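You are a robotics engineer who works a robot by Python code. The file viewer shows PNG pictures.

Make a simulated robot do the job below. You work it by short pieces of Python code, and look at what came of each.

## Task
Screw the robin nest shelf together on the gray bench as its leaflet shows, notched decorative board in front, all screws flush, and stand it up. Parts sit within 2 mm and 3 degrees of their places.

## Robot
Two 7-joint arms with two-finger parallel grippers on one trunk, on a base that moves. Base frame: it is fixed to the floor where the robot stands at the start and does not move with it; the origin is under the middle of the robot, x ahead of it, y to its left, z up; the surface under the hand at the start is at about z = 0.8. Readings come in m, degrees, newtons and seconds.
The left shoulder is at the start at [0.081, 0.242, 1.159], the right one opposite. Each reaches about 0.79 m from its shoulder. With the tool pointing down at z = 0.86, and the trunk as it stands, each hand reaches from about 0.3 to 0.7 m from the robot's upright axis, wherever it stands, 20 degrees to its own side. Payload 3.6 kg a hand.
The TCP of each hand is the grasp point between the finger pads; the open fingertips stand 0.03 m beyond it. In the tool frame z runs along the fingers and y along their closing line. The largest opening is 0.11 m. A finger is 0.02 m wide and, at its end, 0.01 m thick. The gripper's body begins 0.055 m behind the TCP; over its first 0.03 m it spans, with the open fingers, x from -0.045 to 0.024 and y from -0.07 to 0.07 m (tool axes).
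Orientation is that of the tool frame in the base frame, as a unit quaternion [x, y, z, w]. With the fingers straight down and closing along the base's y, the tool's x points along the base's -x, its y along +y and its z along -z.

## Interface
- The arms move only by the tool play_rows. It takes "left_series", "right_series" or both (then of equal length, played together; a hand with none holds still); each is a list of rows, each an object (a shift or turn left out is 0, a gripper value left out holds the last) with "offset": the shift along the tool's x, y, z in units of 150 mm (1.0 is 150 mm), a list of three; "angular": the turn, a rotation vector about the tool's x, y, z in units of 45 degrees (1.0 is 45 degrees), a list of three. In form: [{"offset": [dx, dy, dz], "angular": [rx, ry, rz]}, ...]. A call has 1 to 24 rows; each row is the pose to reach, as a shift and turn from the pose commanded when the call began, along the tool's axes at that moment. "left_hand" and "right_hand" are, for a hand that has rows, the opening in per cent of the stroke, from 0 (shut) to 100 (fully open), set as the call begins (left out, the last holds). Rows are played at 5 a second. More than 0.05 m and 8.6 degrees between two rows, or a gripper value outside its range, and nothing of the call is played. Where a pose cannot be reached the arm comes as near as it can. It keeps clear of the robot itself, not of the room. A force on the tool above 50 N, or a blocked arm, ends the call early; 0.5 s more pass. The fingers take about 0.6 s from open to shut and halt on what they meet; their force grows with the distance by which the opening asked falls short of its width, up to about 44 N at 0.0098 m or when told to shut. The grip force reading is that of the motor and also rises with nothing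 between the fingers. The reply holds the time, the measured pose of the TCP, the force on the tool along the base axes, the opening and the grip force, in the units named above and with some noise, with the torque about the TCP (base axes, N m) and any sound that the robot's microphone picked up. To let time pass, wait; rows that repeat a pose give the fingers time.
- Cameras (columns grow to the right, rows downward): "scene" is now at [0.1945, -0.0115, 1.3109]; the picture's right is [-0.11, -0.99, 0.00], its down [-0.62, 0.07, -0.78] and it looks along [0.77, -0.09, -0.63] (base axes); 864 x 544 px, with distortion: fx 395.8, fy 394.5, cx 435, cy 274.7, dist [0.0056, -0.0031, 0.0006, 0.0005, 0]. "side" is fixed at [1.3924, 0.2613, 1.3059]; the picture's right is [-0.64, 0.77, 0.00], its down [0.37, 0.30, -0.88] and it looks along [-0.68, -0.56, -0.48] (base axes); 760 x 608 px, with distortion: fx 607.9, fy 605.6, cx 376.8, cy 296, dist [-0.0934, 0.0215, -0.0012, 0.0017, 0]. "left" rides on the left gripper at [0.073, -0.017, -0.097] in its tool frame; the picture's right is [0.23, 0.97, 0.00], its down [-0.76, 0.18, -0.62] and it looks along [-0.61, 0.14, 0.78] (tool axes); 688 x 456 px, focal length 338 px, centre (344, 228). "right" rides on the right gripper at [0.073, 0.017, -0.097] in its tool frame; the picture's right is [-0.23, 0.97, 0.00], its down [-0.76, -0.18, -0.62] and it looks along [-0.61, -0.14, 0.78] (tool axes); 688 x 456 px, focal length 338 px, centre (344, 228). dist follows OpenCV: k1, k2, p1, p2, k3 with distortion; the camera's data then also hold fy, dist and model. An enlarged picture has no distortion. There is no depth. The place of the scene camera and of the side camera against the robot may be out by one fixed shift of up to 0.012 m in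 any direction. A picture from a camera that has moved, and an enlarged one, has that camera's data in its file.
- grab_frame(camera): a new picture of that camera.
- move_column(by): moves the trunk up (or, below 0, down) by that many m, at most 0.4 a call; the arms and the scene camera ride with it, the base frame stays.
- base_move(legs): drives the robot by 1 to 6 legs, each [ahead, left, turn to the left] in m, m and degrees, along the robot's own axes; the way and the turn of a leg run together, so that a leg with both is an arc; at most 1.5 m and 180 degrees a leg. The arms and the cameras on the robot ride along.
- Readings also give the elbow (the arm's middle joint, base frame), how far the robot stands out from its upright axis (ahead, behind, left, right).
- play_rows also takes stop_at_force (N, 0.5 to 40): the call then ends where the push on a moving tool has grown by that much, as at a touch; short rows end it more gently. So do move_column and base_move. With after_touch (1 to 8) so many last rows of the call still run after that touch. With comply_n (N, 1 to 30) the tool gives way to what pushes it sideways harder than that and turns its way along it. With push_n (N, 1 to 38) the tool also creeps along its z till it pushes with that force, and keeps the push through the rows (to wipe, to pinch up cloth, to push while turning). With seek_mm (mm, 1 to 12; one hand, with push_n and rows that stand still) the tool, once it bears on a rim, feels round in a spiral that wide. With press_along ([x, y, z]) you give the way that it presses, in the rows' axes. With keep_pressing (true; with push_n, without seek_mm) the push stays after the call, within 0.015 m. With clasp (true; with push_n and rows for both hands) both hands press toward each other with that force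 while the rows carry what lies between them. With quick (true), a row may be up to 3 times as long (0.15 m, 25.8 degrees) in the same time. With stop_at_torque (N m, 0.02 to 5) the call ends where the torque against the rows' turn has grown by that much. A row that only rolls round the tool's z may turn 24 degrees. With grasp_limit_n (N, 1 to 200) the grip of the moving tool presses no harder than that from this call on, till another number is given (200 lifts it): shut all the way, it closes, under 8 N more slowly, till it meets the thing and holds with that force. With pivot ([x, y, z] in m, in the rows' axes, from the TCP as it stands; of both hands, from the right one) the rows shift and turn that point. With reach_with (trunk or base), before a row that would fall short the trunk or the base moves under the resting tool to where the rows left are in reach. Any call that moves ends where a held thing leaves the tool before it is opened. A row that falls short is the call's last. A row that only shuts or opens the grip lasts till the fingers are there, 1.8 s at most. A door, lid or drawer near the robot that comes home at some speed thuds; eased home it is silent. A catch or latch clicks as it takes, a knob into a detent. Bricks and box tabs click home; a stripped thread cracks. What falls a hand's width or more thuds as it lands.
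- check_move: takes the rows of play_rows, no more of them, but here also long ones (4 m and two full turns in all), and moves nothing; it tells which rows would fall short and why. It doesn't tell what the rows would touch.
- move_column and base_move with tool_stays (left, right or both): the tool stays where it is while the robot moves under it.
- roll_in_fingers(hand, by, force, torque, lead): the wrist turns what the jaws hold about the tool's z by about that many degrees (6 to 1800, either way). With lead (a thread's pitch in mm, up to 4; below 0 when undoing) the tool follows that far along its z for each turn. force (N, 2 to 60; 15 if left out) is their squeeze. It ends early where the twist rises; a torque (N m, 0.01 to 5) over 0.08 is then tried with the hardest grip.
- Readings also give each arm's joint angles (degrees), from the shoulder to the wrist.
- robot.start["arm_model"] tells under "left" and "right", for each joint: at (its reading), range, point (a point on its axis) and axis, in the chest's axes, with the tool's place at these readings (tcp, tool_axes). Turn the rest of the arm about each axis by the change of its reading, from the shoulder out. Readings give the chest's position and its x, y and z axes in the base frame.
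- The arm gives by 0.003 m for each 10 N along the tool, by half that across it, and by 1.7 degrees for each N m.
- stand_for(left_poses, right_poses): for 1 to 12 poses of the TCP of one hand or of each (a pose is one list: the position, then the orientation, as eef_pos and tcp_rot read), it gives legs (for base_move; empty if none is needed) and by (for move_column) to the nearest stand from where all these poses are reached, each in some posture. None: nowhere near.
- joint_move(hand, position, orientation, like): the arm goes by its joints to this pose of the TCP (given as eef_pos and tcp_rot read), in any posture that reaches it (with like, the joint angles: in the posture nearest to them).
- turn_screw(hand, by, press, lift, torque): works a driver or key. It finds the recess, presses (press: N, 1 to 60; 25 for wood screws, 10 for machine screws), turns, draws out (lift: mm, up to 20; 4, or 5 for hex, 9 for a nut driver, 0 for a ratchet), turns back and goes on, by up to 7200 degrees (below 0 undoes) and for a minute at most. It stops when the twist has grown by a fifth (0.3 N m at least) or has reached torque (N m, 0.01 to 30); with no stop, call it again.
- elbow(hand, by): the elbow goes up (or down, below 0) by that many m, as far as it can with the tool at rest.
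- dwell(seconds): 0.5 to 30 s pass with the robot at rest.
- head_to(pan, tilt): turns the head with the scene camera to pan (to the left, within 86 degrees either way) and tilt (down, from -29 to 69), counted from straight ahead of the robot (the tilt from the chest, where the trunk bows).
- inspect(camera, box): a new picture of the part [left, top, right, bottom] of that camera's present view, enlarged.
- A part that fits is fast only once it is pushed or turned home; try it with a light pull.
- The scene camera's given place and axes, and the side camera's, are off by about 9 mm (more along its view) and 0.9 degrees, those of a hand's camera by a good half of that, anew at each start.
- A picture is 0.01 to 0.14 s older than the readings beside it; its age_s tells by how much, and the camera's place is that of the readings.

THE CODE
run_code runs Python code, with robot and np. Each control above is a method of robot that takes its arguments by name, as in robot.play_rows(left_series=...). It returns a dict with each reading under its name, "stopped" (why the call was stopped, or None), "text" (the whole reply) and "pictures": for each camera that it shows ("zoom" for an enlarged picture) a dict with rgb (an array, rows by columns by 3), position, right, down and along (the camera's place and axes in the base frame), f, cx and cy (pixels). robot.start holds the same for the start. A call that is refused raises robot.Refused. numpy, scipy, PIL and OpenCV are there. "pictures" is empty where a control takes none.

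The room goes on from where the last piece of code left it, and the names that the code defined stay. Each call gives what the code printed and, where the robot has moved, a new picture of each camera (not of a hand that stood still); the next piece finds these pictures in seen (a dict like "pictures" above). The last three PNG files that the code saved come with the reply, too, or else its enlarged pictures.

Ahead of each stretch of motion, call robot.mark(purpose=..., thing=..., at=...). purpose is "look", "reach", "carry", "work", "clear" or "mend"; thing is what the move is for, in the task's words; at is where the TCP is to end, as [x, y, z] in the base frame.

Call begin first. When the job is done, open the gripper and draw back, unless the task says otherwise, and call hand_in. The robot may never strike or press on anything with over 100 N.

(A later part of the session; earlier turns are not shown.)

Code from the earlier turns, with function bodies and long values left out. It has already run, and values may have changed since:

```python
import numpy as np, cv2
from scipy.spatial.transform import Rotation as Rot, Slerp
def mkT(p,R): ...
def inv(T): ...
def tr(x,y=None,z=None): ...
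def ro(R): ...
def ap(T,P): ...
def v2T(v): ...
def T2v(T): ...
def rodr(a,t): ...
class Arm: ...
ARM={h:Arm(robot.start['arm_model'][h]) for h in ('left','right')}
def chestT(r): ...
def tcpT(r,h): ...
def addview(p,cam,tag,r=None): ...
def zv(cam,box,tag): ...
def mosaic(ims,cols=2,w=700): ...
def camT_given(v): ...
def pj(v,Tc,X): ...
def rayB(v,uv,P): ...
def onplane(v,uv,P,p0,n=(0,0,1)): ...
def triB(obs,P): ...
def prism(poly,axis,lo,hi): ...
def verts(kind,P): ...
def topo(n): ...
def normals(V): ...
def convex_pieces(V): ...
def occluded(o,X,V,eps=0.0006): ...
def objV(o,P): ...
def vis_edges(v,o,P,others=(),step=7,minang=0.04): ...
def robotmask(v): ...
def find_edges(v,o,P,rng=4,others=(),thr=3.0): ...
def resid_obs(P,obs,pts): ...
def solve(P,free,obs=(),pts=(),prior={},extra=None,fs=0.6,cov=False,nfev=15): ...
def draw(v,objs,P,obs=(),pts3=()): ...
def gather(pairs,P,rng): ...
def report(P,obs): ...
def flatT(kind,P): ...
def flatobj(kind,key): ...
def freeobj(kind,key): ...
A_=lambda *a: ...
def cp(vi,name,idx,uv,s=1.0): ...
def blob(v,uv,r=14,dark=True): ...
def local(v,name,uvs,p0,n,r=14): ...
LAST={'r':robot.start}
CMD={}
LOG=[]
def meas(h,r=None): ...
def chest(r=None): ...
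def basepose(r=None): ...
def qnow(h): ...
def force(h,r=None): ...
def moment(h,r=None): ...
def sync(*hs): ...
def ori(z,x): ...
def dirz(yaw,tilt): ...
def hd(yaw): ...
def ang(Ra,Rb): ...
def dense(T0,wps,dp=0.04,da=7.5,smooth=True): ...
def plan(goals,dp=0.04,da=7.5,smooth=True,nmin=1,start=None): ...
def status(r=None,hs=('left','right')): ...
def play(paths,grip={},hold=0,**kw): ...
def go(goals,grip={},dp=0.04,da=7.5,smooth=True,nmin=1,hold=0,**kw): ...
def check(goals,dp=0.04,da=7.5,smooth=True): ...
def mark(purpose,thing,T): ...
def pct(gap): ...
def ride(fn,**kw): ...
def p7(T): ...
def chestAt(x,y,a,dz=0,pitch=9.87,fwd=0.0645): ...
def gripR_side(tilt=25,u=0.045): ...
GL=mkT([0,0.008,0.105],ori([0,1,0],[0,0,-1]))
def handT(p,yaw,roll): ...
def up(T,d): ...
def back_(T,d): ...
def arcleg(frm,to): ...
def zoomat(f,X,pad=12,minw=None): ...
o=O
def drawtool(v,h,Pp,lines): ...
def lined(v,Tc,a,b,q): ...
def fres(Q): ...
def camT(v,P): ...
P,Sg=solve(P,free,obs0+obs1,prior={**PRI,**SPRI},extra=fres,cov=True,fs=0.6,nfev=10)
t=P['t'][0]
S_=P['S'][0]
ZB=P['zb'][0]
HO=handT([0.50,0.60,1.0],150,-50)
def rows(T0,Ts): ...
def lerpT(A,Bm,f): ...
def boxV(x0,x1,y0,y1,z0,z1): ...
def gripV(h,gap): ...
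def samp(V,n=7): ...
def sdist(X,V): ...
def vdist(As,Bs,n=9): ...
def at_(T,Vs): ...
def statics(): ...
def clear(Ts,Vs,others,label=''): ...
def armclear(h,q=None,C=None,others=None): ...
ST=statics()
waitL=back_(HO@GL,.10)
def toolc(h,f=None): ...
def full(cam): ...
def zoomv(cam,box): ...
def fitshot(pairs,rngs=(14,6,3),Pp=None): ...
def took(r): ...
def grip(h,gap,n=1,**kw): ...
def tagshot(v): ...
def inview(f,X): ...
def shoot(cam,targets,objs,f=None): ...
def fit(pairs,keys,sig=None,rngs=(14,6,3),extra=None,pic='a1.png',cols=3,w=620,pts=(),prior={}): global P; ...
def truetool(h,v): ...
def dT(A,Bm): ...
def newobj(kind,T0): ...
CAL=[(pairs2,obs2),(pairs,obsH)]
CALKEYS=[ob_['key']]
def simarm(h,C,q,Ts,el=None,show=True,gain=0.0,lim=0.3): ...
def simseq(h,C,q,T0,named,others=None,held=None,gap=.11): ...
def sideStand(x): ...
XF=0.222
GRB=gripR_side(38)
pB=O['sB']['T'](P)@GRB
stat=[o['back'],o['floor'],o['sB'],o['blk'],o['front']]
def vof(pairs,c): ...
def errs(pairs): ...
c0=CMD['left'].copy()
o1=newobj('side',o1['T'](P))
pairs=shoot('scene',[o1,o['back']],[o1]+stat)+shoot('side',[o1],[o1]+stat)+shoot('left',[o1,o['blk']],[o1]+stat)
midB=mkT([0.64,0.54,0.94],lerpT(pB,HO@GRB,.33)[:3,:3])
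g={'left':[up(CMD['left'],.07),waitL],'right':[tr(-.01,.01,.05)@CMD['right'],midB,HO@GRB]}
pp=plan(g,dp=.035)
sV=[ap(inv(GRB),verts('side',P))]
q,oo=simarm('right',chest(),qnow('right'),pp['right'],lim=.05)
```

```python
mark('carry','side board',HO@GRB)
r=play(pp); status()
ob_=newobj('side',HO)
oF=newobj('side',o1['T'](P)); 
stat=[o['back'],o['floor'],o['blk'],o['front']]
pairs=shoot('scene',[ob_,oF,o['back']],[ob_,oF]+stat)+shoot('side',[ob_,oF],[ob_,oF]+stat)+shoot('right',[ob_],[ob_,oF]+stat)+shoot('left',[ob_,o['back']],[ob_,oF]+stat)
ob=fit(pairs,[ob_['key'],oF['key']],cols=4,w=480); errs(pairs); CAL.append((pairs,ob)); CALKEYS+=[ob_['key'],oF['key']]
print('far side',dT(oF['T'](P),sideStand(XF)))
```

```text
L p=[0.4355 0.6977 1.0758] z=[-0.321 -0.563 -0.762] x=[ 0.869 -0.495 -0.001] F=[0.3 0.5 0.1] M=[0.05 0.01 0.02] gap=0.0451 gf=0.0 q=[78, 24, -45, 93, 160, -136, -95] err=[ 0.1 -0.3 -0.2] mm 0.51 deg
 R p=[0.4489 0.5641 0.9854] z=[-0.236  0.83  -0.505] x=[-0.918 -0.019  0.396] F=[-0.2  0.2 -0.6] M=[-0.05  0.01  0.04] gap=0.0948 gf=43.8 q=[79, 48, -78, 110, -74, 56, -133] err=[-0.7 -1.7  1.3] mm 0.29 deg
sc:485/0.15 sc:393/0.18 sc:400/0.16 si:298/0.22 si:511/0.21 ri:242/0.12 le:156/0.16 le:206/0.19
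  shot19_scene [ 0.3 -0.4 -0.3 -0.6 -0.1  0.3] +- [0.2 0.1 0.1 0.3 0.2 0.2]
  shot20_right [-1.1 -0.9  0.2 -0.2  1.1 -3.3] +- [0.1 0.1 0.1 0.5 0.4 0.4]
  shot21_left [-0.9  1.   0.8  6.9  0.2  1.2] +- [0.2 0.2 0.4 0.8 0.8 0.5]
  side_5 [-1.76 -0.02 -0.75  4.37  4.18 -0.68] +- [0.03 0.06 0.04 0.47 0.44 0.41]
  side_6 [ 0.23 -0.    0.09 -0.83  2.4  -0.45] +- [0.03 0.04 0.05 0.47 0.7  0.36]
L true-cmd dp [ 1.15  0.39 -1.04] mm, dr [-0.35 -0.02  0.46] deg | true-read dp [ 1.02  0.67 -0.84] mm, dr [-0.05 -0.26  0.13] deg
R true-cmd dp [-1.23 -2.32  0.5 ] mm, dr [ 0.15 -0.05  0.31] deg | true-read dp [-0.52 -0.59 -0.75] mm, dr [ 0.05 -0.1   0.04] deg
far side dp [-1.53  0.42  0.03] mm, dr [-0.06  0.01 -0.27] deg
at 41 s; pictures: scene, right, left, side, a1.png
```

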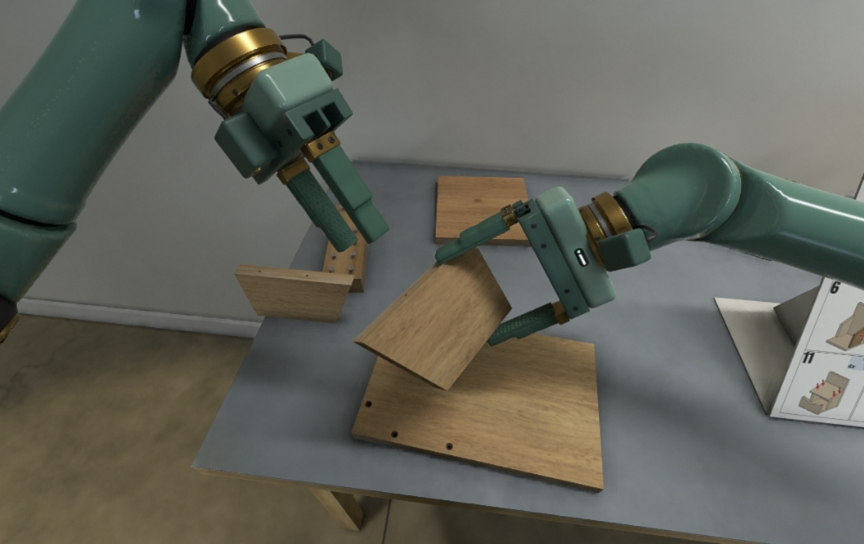

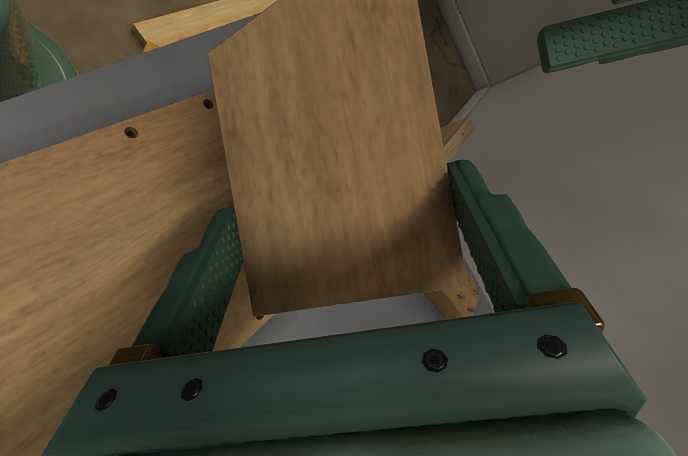

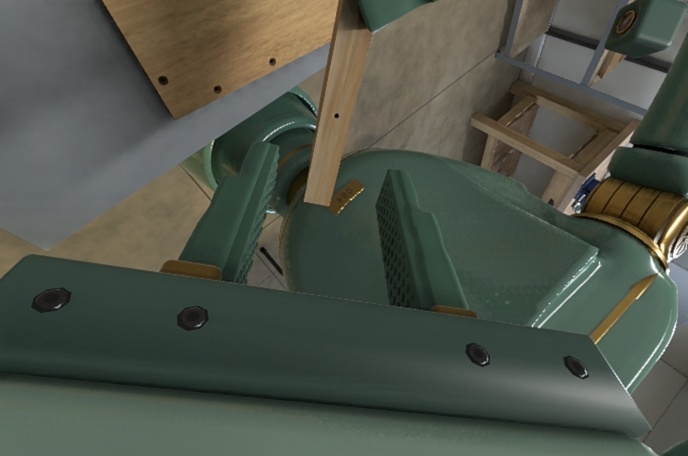

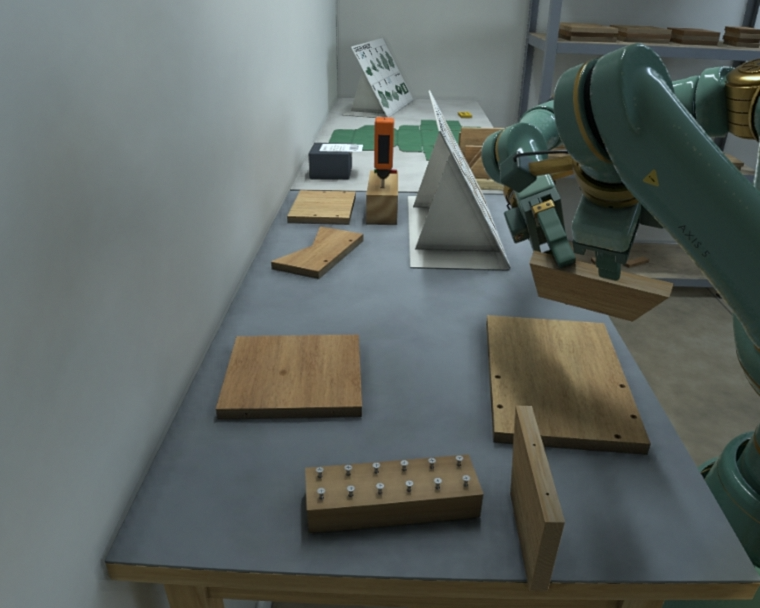

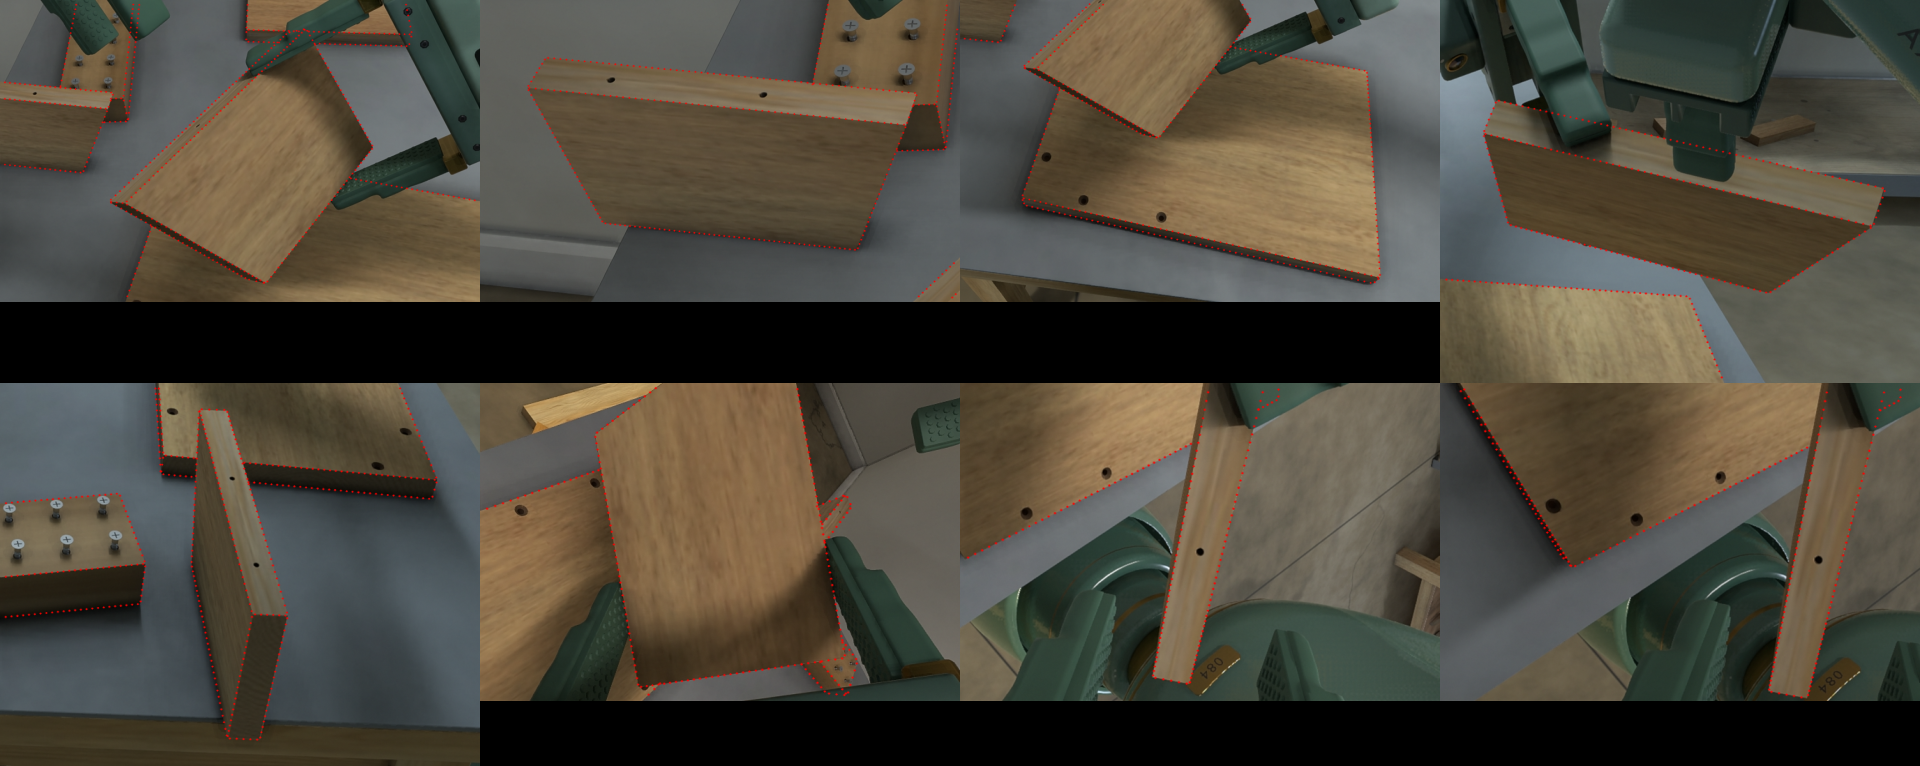

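```python
Tside=ob_['T'](P)
tgt=CMD['left']@inv(truetool('left',vof(pairs,'left')))@Tside@GL
mark('reach','side board',tgt)
r=go({'left':tgt},dp=0.025)
r=grip('left',0); status()
assert 0.015<r['left_finger_gap']<0.019
mark('clear','side board',back_(CMD['right'],.04))
r=grip('right',.11)
r=go({'right':back_(CMD['right'],.04)},dp=0.02)
vfl=[v for v,_ in CAL[2][0] if v['cam']=='right'][1]; Tf=o['floor']['T'](P)
for sx in (-1,1):
    X=ap(Tf,[sx*.055,0,t/2]); c,_=blob(vfl,pj(vfl,camT(vfl,P),X)[0],7); print('floor pilot',ap(inv(Tf),onplane(vfl,c,P,X,Tf[:3,1]))*1000)
Tb=o['back']['T'](P); cB=objV(o['back'],P).mean(0); print(cB, objV(o['floor'],P).mean(0))
def pressT(tip,yaw,tilt,cam=1):
    z=dirz(yaw,tilt);x=cam*dirz(yaw,tilt+90);return mkT(np.array(tip)+[0,0,.01*np.sin(np.radians(tilt))]-.03*z,ori(z,x))
for cam in (1,-1):
    print('cam',cam)
    d0=pressT([.485,.55,ZB+t],-4.7,10,cam); d1=pressT([.372,.345,ZB+t],0,10,cam); f0=pressT([.73,.565,ZB+t],5.3,48,cam); f1=pressT([.55,.60,ZB+t],0,30,cam); f2=pressT([.66,.60,ZB+t],0,30,cam); f3=pressT([.37,.612,ZB+t],0,5,cam)
    q,T=simseq('right',chest(),qnow('right'),CMD['right'],[('pre',[up(d0,.03)]),('d0',[d0]),('d1',[d1]),('f0',[up(d1,.03),up(f0,.03),f0]),('f1',[f1]),('f2',[f2]),('f3',[f3])],others={'leaflet':ST['leaflet']})
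```

```text
> left_mean force: [0.1, -0.19, 0.38]
  > right_mean force: [0.13, 0.77, -0.75]
 L p=[0.4022 0.6411 1.0011] z=[-0.331 -0.544 -0.771] x=[ 0.864 -0.503 -0.016] F=[-0.  -0.9  0.3] M=[-0.06 -0.02  0.02] gap=0.0171 gf=43.8 q=[65, 19, -45, 102, 144, -131, -95] err=[ 2.2 -1.5  1.5] mm 0.52 deg
 R p=[0.4489 0.5639 0.985 ] z=[-0.236  0.83  -0.505] x=[-0.918 -0.019  0.396] F=[-0.6 -0.4 -1.2] M=[-0.07 -0.09  0.05] gap=0.0948 gf=44.2 q=[79, 48, -78, 110, -74, 56, -133] err=[-0.7 -1.9  0.9] mm 0.29 deg
  > left_mean force: [0.23, -0.48, 0.25]
  > right_mean force: [0.04, 0.21, -0.49]
floor pilot [[-55.1399   0.       9.3471]]
floor pilot [[54.5447  0.      9.4005]]
[0.4277 0.5557 0.8069] [0.7936 0.5713 0.8069]
cam 1
pre      R err 0.002 end [84, 25, -89, 105, -150, 108, 59] min [76, 25, -89, 105, -162, 34, -127] max [85, 57, -76, 130, -73, 108, 59] elbow [0.41 0.27 1.08] wrist [0.45 0.55 1.06]
         arm {} hand {}
d0       R err 0.000 end [81, 24, -90, 103, -151, 104, 60] min [81, 24, -90, 103, -151, 104, 60] max [81, 24, -90, 103, -151, 104, 60] elbow [0.41 0.27 1.06] wrist [0.45 0.55 1.03]
         arm {} hand {}
d1       R err 0.000 end [79, 69, -100, 142, -156, 93, 59] min [79, 31, -100, 111, -156, 93, 59] max [81, 69, -92, 142, -152, 104, 63] elbow [0.28 0.07 1.11] wrist [0.33 0.35 1.03]
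         arm {} hand {'leaflet': 94}
f0       R err 0.021 end [87, 13, -107, 64, -162, 59, 70] min [83, 13, -107, 64, -162, 59, 58] max [90, 70, -98, 142, -153, 97, 70] elbow [0.42 0.33 1.08] wrist [0.57 0.55 0.97]
         arm {} hand {}
f1       R err 0.000 end [97, 12, -114, 95, -152, 84, 81] min [90, 12, -114, 73, -161, 66, 73] max [97, 14, -110, 95, -152, 84, 81] elbow [0.43 0.34 1.13] wrist [0.44 0.6  1.01]
         arm {} hand {}
f2       R err 0.000 end [94, 7, -110, 66, -139, 71, 63] min [94, 7, -113, 66, -148, 71, 63] max [96, 11, -110, 87, -139, 80, 76] elbow [0.42 0.36 1.12] wrist [0.55 0.6  1.01]
         arm {} hand {}
f3       R err 0.000 end [95, 10, -109, 111, -133, 90, 86] min [95, 9, -111, 75, -139, 75, 66] max [97, 12, -109, 111, -133, 90, 86] elbow [0.42 0.35 1.12] wrist [0.35 0.61 1.04]
         arm {} hand {}
cam -1
pre      R err 0.000 end [103, 22, -112, 105, -127, 84, -105] min [84, 22, -112, 105, -127, 62, -133] max [103, 51, -79, 110, -78, 84, -105] elbow [0.42 0.28 1.17] wrist [0.45 0.55 1.06]
         arm {} hand {}
d0       R err 0.000 end [100, 21, -113, 103, -130, 82, -103] min [100, 21, -113, 103, -130, 82, -103] max [100, 21, -113, 103, -130, 82, -103] elbow [0.42 0.29 1.15] wrist [0.45 0.55 1.03]
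         arm {} hand {}
d1       R err 0.000 end [108, 63, -132, 142, -150, 79, -107] min [101, 27, -132, 111, -150, 79, -107] max [108, 63, -115, 142, -132, 81, -99] elbow [0.31 0.09 1.16] wrist [0.33 0.35 1.03]
         arm {} hand {'leaflet': 94}
f0       R err 0.022 end [93, 11, -117, 64, -156, 55, -102] min [93, 11, -130, 64, -156, 55, -110] max [113, 65, -116, 142, -147, 83, -102] elbow [0.42 0.34 1.11] wrist [0.57 0.55 0.97]
         arm {} hand {}
f1       R err 0.000 end [101, 9, -120, 95, -146, 79, -94] min [95, 9, -120, 73, -155, 61, -100] max [101, 12, -119, 95, -146, 79, -94] elbow [0.43 0.35 1.15] wrist [0.44 0.6  1.01]
         arm {} hand {}
f2       R err 0.000 end [97, 6, -116, 66, -133, 67, -114] min [97, 6, -119, 66, -142, 67, -114] max [100, 9, -116, 87, -133, 75, -100] elbow [0.42 0.37 1.13] wrist [0.55 0.6  1.01]
         arm {} hand {}
f3       R err 0.000 end [99, 9, -112, 111, -129, 85, -90] min [99, 8, -116, 75, -133, 71, -110] max [101, 10, -112, 111, -129, 85, -90] elbow [0.43 0.35 1.14] wrist [0.35 0.61 1.04]
         arm {} hand {}
at 45 s; pictures: scene, right, left, side
```

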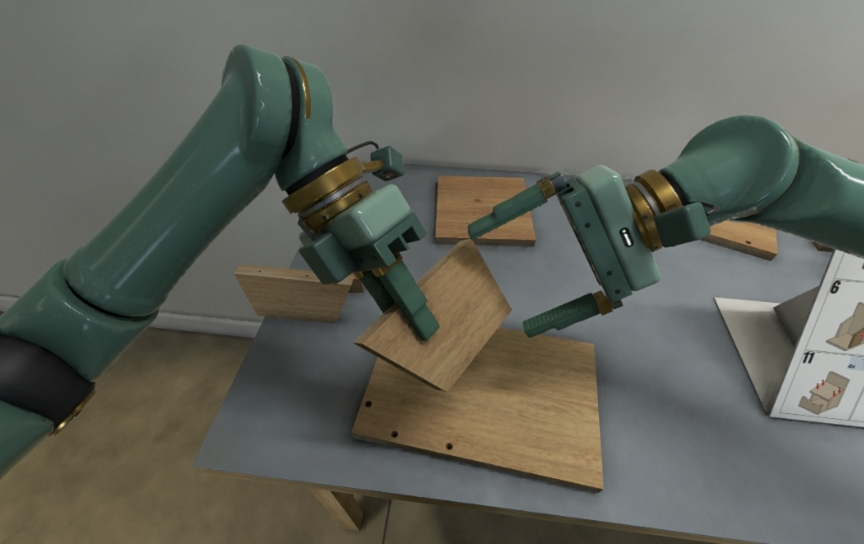

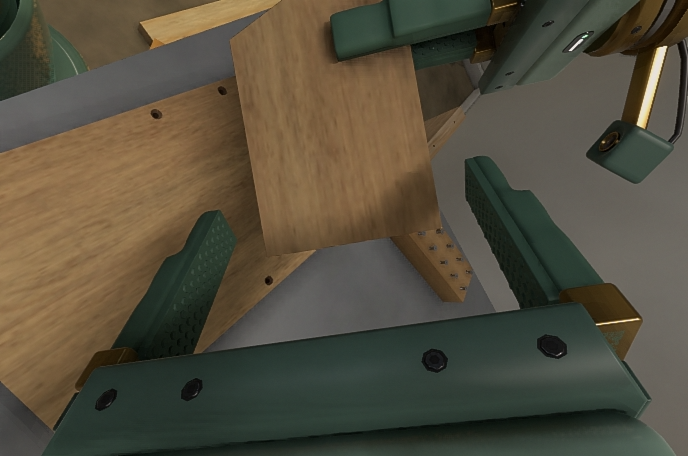

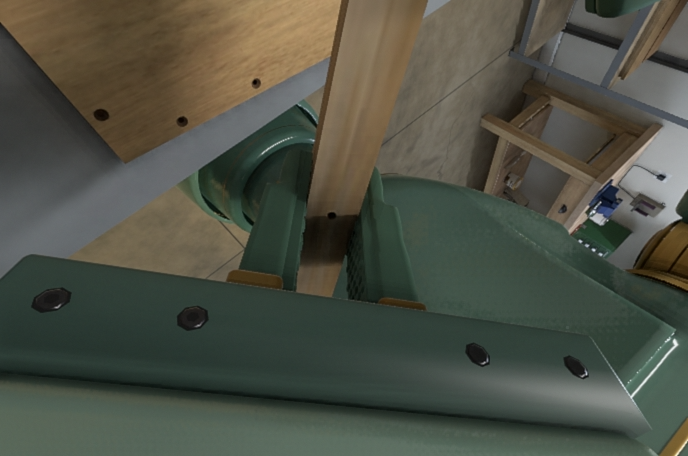

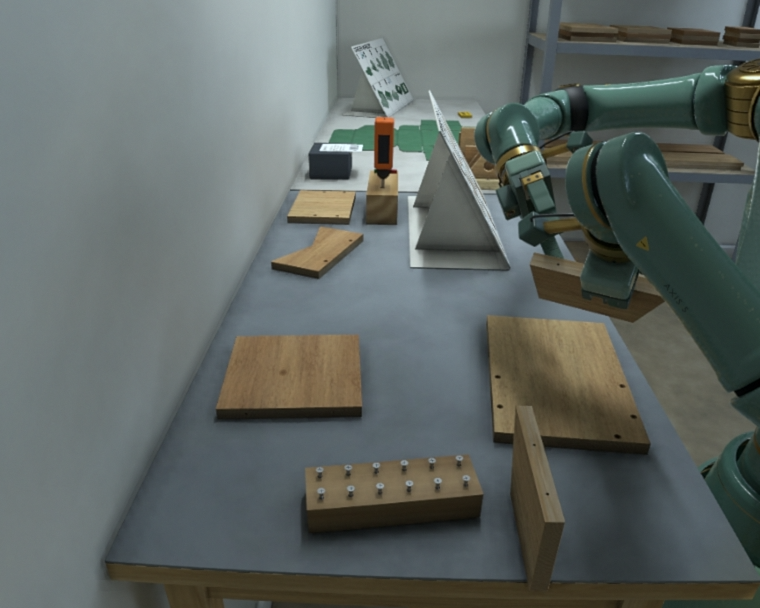

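```python
def level_side(T):
    z=T[:3,2].copy();z[2]=0;x=np.cross([0,0,-1],z);p=T[:3,3].copy();c=ap(T,[0,S_/2,0]);p[:2]=c[:2];p[2]=ZB+S_;return mkT(p,ori(z,x))
TF=level_side(oF['T'](P)); TN=TF@tr(0.1676,0,0); print(TF,TN[:3,3])
d0=pressT([.485,.55,ZB+t],-4.7,3,-1)
g={'left':[up(TN@GL,.06),up(TN@GL,.008)],'right':[up(d0,.04)]}
pp=plan(g); sV=[ap(inv(GL),verts('side',P))]
clear(pp['left'],gripV('left',.02)+sV,{'far':[objV(oF,P)],'back':[objV(o['back'],P)]}); print([round(vdist(at_(a,gripV('right',.11)),at_(b,gripV('left',.02)+sV)),3) for a,b in zip(pp['right'],pp['left'])])
c=check(g)
if 'every row' in c['text']:
    mark('carry','side board',TN@GL); r=play(pp); status()
    o2=newobj('side',up(TN,.008)); stat=[o['back'],o['floor'],o['blk'],oF]
    pairs=shoot('scene',[o2,oF,o['floor']],[o2]+stat)+shoot('side',[o2],[o2]+stat)+shoot('left',[o2,oF],[o2]+stat)
    ob=fit(pairs,[o2['key']]); errs(pairs)
```

```text
[[-1.      0.      0.0048  0.5136]
 [-0.0048 -0.     -1.      0.896 ]
 [ 0.     -1.      0.      0.8931]
 [ 0.      0.      0.      1.    ]] [0.346  0.8952 0.8931]
clear  18 {'far': '44@6', 'back': '60@17'}
[np.float64(0.028), np.float64(0.044), np.float64(0.062), np.float64(0.081), np.float64(0.098), np.float64(0.114), np.float64(0.129), np.float64(0.142), np.float64(0.152), np.float64(0.161), np.float64(0.167), np.float64(0.172), np.float64(0.169), np.float64(0.158), np.float64(0.148), np.float64(0.138), np.float64(0.129), np.float64(0.133)]
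check(18 rows): every row is in reach
 L p=[0.3465 0.7888 0.8901] z=[-0.003  0.003 -1.   ] x=[-0.01   1.     0.003] F=[ 0.6 -0.5  1.3] M=[-0.03 -0.03 -0.01] gap=0.0170 gf=44.2 q=[72, 48, -75, 128, 112, -120, 20] err=[-0.1 -1.3 -3. ] mm 0.39 deg
 R p=[0.483  0.5477 0.8863] z=[ 0.055  0.    -0.999] x=[-0.995  0.081 -0.054] F=[-0.4  0.   0.4] M=[-0.01 -0.   -0.02] gap=0.1098 gf=0.1 q=[103, 23, -110, 101, -118, 84, -113] err=[-0.5 -2.5  0.3] mm 0.30 deg
sc:139/0.12 sc:299/0.13 sc:140/0.10 si:495/0.26 le:153/0.09 le:232/0.19
  shot22_scene [ 0.2 -0.4 -0.2 -0.5  0.1 -0.2] +- [0.2 0.2 0.1 0.3 0.3 0.3]
  shot23_left [ 1.   0.5 -1.1  2.9  2.4  0.8] +- [0.1 0.2 0.2 0.7 0.7 0.5]
  side_7 [ 0.42 -2.13 -3.9   5.83  4.17  2.37] +- [0.03 0.05 0.05 0.59 0.54 0.38]
L true-cmd dp [ 0.64 -1.11 -1.76] mm, dr [0.17 0.3  0.24] deg | true-read dp [0.72 0.21 1.2 ] mm, dr [-0.01  0.12 -0.05] deg
at 50 s; pictures: scene, right, left, side, a1.png
```

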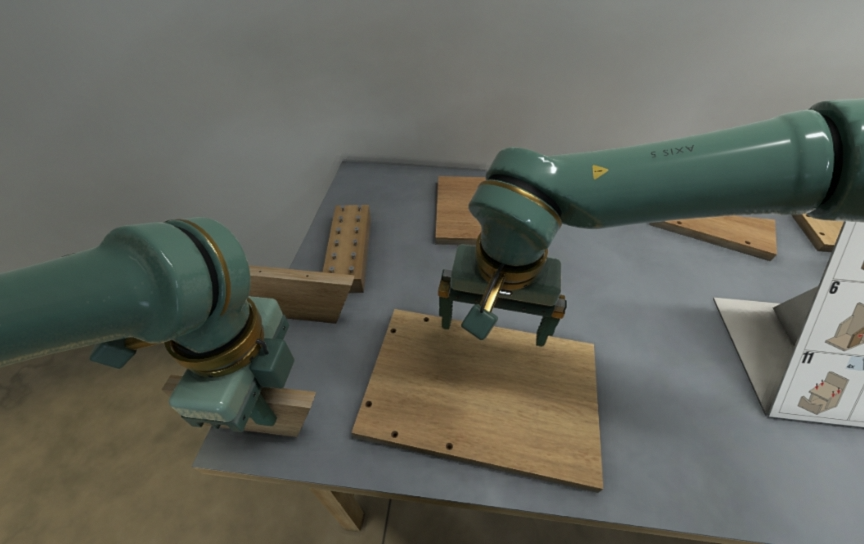

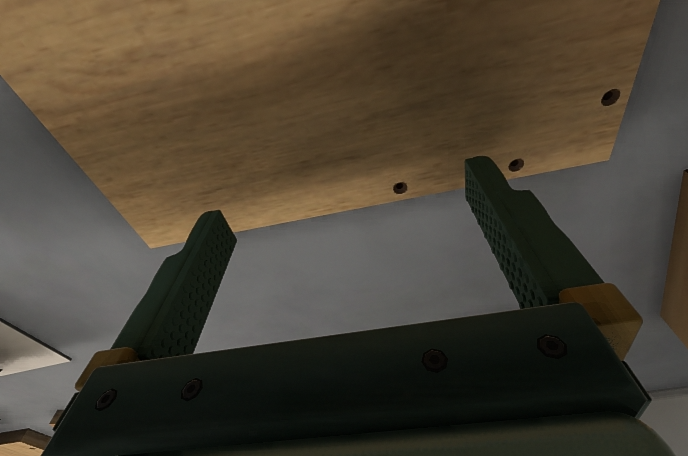

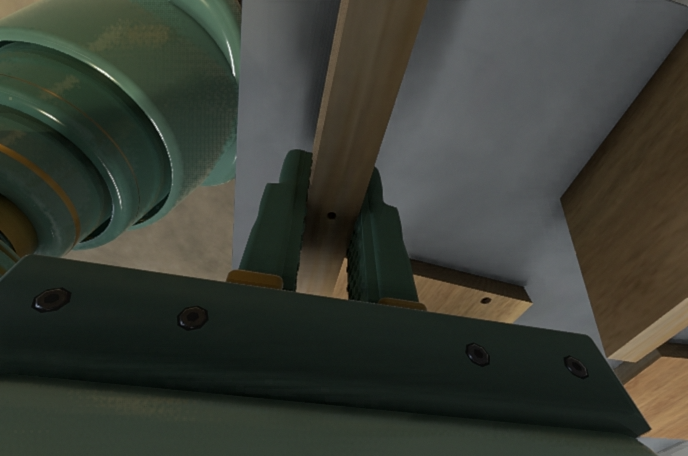

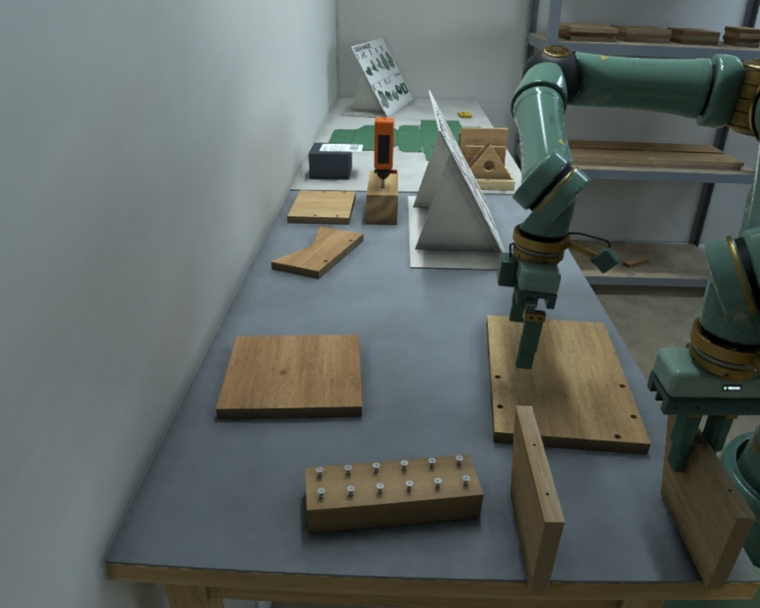

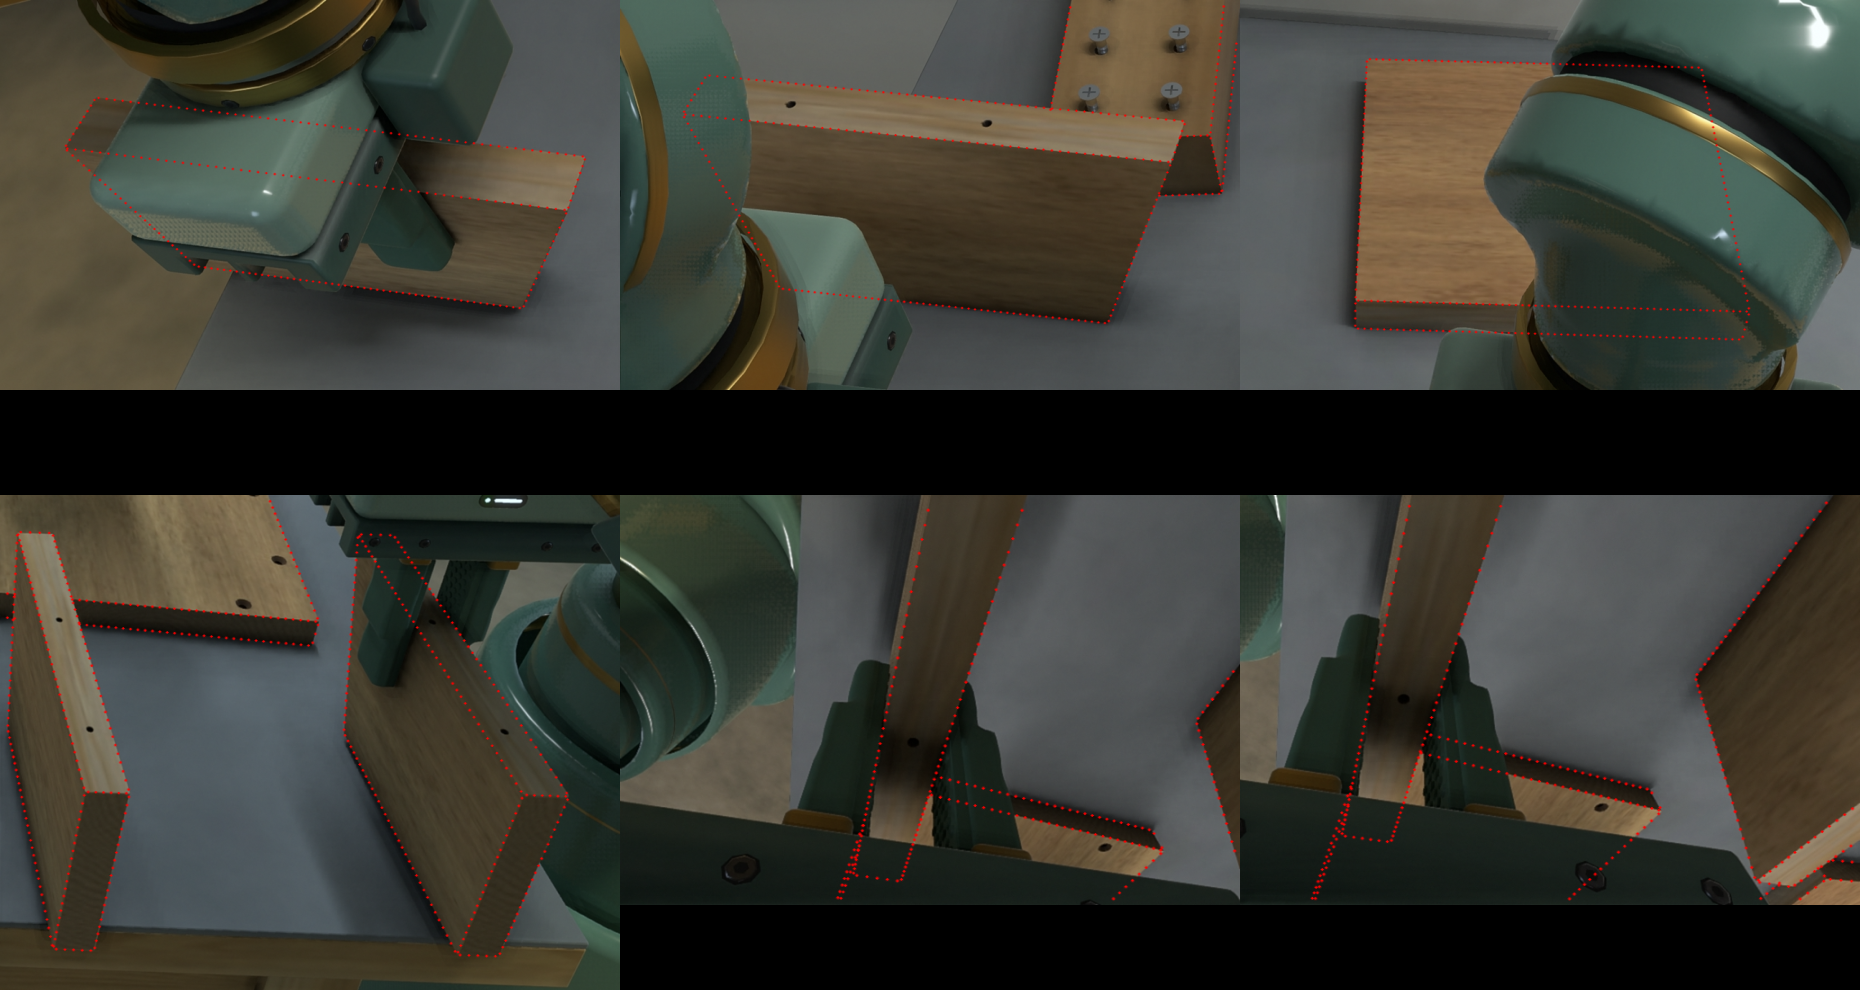

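```python
c1=tr(-.0002,.0019,-.002)@CMD['left']
mark('carry','side board',up(c1,-.002))
r=go({'left':[c1,up(c1,-.005)]},dp=0.0012,smooth=False,stop_at_force=2.5); status(hs=['left'])
o2=newobj('side',TN)
pairs=shoot('scene',[o2,oF,o['floor']],[o2]+stat)+shoot('side',[o2],[o2]+stat)+shoot('left',[o2,oF],[o2]+stat)
ob=fit(pairs,[o2['key']],pic='a1.png',cols=6,w=200); errs(pairs)
```

```text
STOPPED: stopped in row 7 (left hand): the force on the tool changed by as much as was asked; the commanded pose now lies on the row's line, as far along as the tool got
  > stopped in row 7 (left hand): the force on the tool changed by as much as was asked; the commanded pose now lies on the row's line, as far along as the tool got
 L p=[0.3463 0.7899 0.8872] z=[-0.002  0.001 -1.   ] x=[-0.008  1.     0.001] F=[1.1 0.6 1.3] M=[-0.04 -0.07  0.02] gap=0.0170 gf=44.1 q=[71, 48, -75, 128, 111, -119, 19] err=[0. 0. 0.] mm 0.00 deg
sc:145/0.32 sc:307/0.14 sc:140/0.11 si:489/0.26 le:142/0.12 le:227/0.19
  shot24_scene [ 0.2 -0.4 -0.4 -0.6 -0.  -0.1] +- [0.2 0.2 0.1 0.3 0.3 0.3]
  shot25_left [1.6 0.6 0.9 1.3 1.8 1.6] +- [0.1 0.2 0.2 0.7 0.7 0.5]
  side_8 [ 0.21 -0.53  0.51  5.66  0.34  2.56] +- [0.04 0.06 0.07 0.64 0.93 0.39]
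L true-cmd dp [0.55 0.73 0.48] mm, dr [ 0.13 -0.    0.06] deg | true-read dp [0.55 0.73 0.48] mm, dr [ 0.13 -0.    0.06] deg
at 52 s; pictures: scene, left, side, a1.png
```

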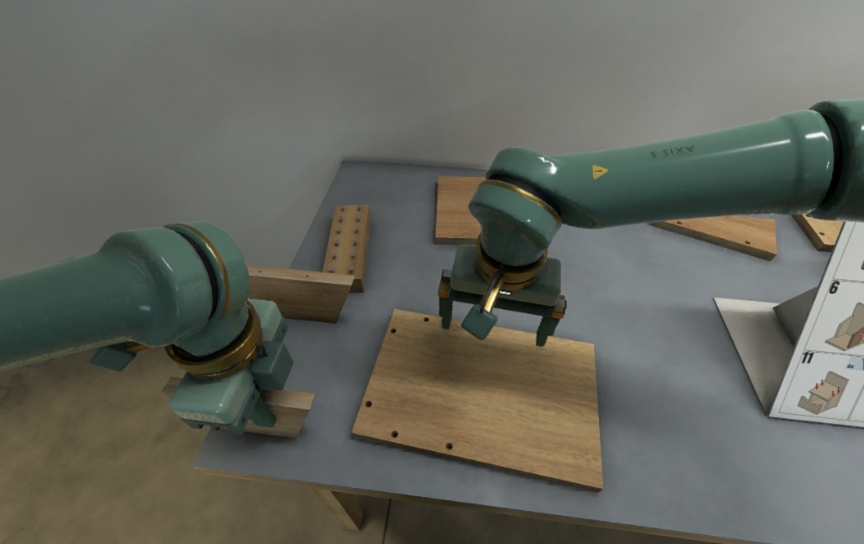

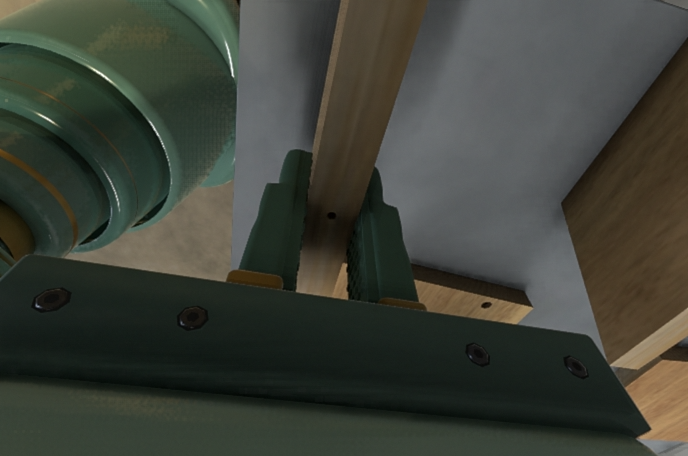

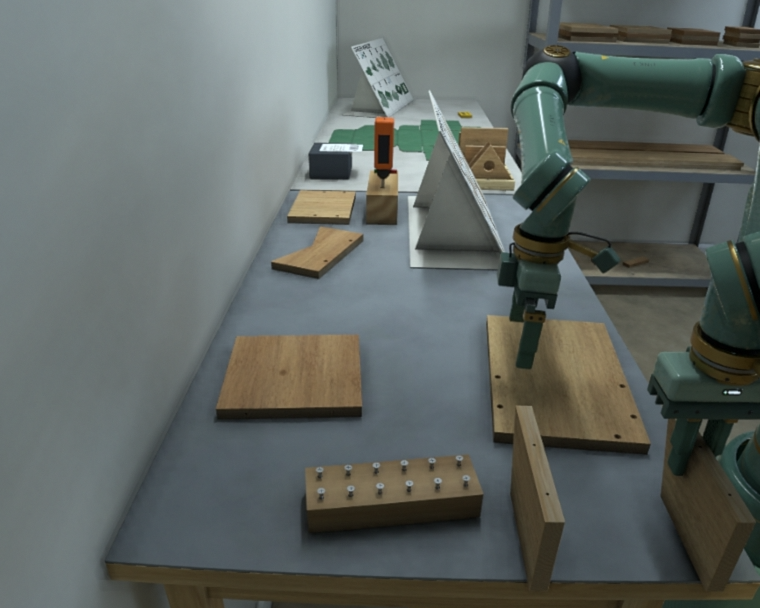

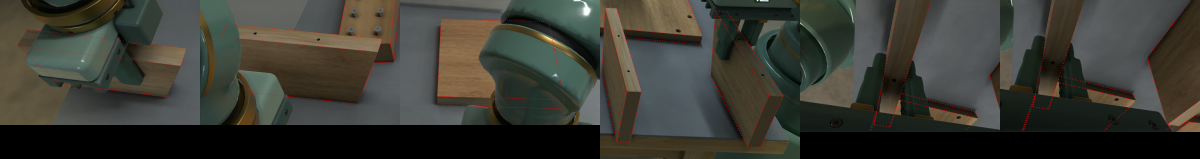

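```python
mark('clear','side board',up(CMD['left'],.06))
r=grip('left',.06)
Lrest=mkT([.44,.82,1.13],ori([0,0,-1],hd(8)))
g={'left':[up(CMD['left'],.07),Lrest],'right':[up(d0,.007)]}
pp=plan(g); c=check(g)
mark('reach','back board',d0)
r=play(pp); status()
oN=newobj('side',o2['T'](P)); oF=newobj('side',oF['T'](P)); stat=[o['back'],o['floor'],o['blk']]
pairs=shoot('scene',[oN,oF,o['back']],[oN,oF]+stat)+shoot('side',[oN,oF],[oN,oF]+stat)+shoot('left',[oN,oF],[oN,oF]+stat)
ob=fit(pairs,[oN['key'],oF['key']],cols=4,w=480); errs(pairs); CAL.append((pairs,ob)); CALKEYS+=[oN['key'],oF['key']]
print('near in far frame',T2v(inv(oF['T'](P))@oN['T'](P))*1000)
for ob2 in (oF,oN):
    T=ob2['T'](P)
    for v in [v for v,_ in pairs if v['cam']=='side']:
        for u in (.0325,.0975):
            X=ap(T,[0,0,u]); uv=pj(v,camT(v,P),X)[0]
            if 20<uv[0]<740 and 20<uv[1]<590:
                c,_=blob(v,uv,9); Xm=onplane(v,c,P,X,T[:3,1])[0]; print(ob2['key'],(ap(inv(T),Xm)*1000).round(2),(ap(inv(oF['T'](P)),Xm)*1000).round(2))
```

```text
> left_mean force: [-0.35, 0.18, 0.8]
  > right_mean force: [0.08, 0.0, 0.13]
check(13 rows): every row is in reach
 L p=[0.4406 0.8196 1.1303] z=[-0.004  0.002 -1.   ] x=[ 0.989  0.145 -0.003] F=[ 0.1  0.2 -0.4] M=[-0.04  0.03 -0.02] gap=0.0604 gf=0.1 q=[114, 41, -79, 100, 157, -138, -65] err=[ 0.6 -0.4  0.3] mm 0.43 deg
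 R p=[0.4822 0.5483 0.8538] z=[ 0.055  0.    -0.999] x=[-0.995  0.082 -0.054] F=[ 0.9 -0.2 -0.8] M=[-0.02 -0.02 -0.02] gap=0.1098 gf=0.0 q=[100, 22, -111, 99, -120, 82, -112] err=[-1.2 -1.8  0.8] mm 0.29 deg
sc:236/0.23 sc:377/0.23 sc:300/0.23 si:564/0.27 si:558/0.22 le:231/0.25 le:200/0.16
  shot26_scene [ 0.7  0.5 -0.2  0.8 -0.9  0.5] +- [0.2 0.3 0.1 0.5 0.3 0.2]
  shot27_left [ 1.9  0.2 -0.7  3.1 -1.5 -0.9] +- [0.2 0.2 0.1 0.4 0.4 0.3]
  side_9 [-0.06  0.19 -0.68 -5.84 -0.87 -0.48] +- [0.04 0.05 0.06 0.43 0.64 0.33]
  side_10 [-0.03  0.05 -0.18  1.24 -0.54  0.34] +- [0.03 0.03 0.04 0.4  0.58 0.27]
L true-cmd dp [1.96 0.2  0.84] mm, dr [0.23 0.16 0.19] deg | true-read dp [1.36 0.59 0.54] mm, dr [ 0.09 -0.06 -0.16] deg
near in far frame [167.5566   0.0606   0.3168   0.3544  -1.7347   0.1445]
side_10 [ 0.01 -0.   32.25] [ 0.01 -0.   32.25]
side_10 [ 0.04 -0.   97.35] [ 0.04 -0.   97.35]
side_10 [-0.    0.   32.21] [-0.    0.   32.21]
side_10 [ 0.07  0.   97.28] [ 0.07  0.   97.28]
side_9 [-0.11  0.   32.29] [167.39   0.05  32.61]
side_9 [-0.11  0.   97.32] [167.27   0.03  97.64]
at 56 s; pictures: scene, right, left, side, a1.png
```

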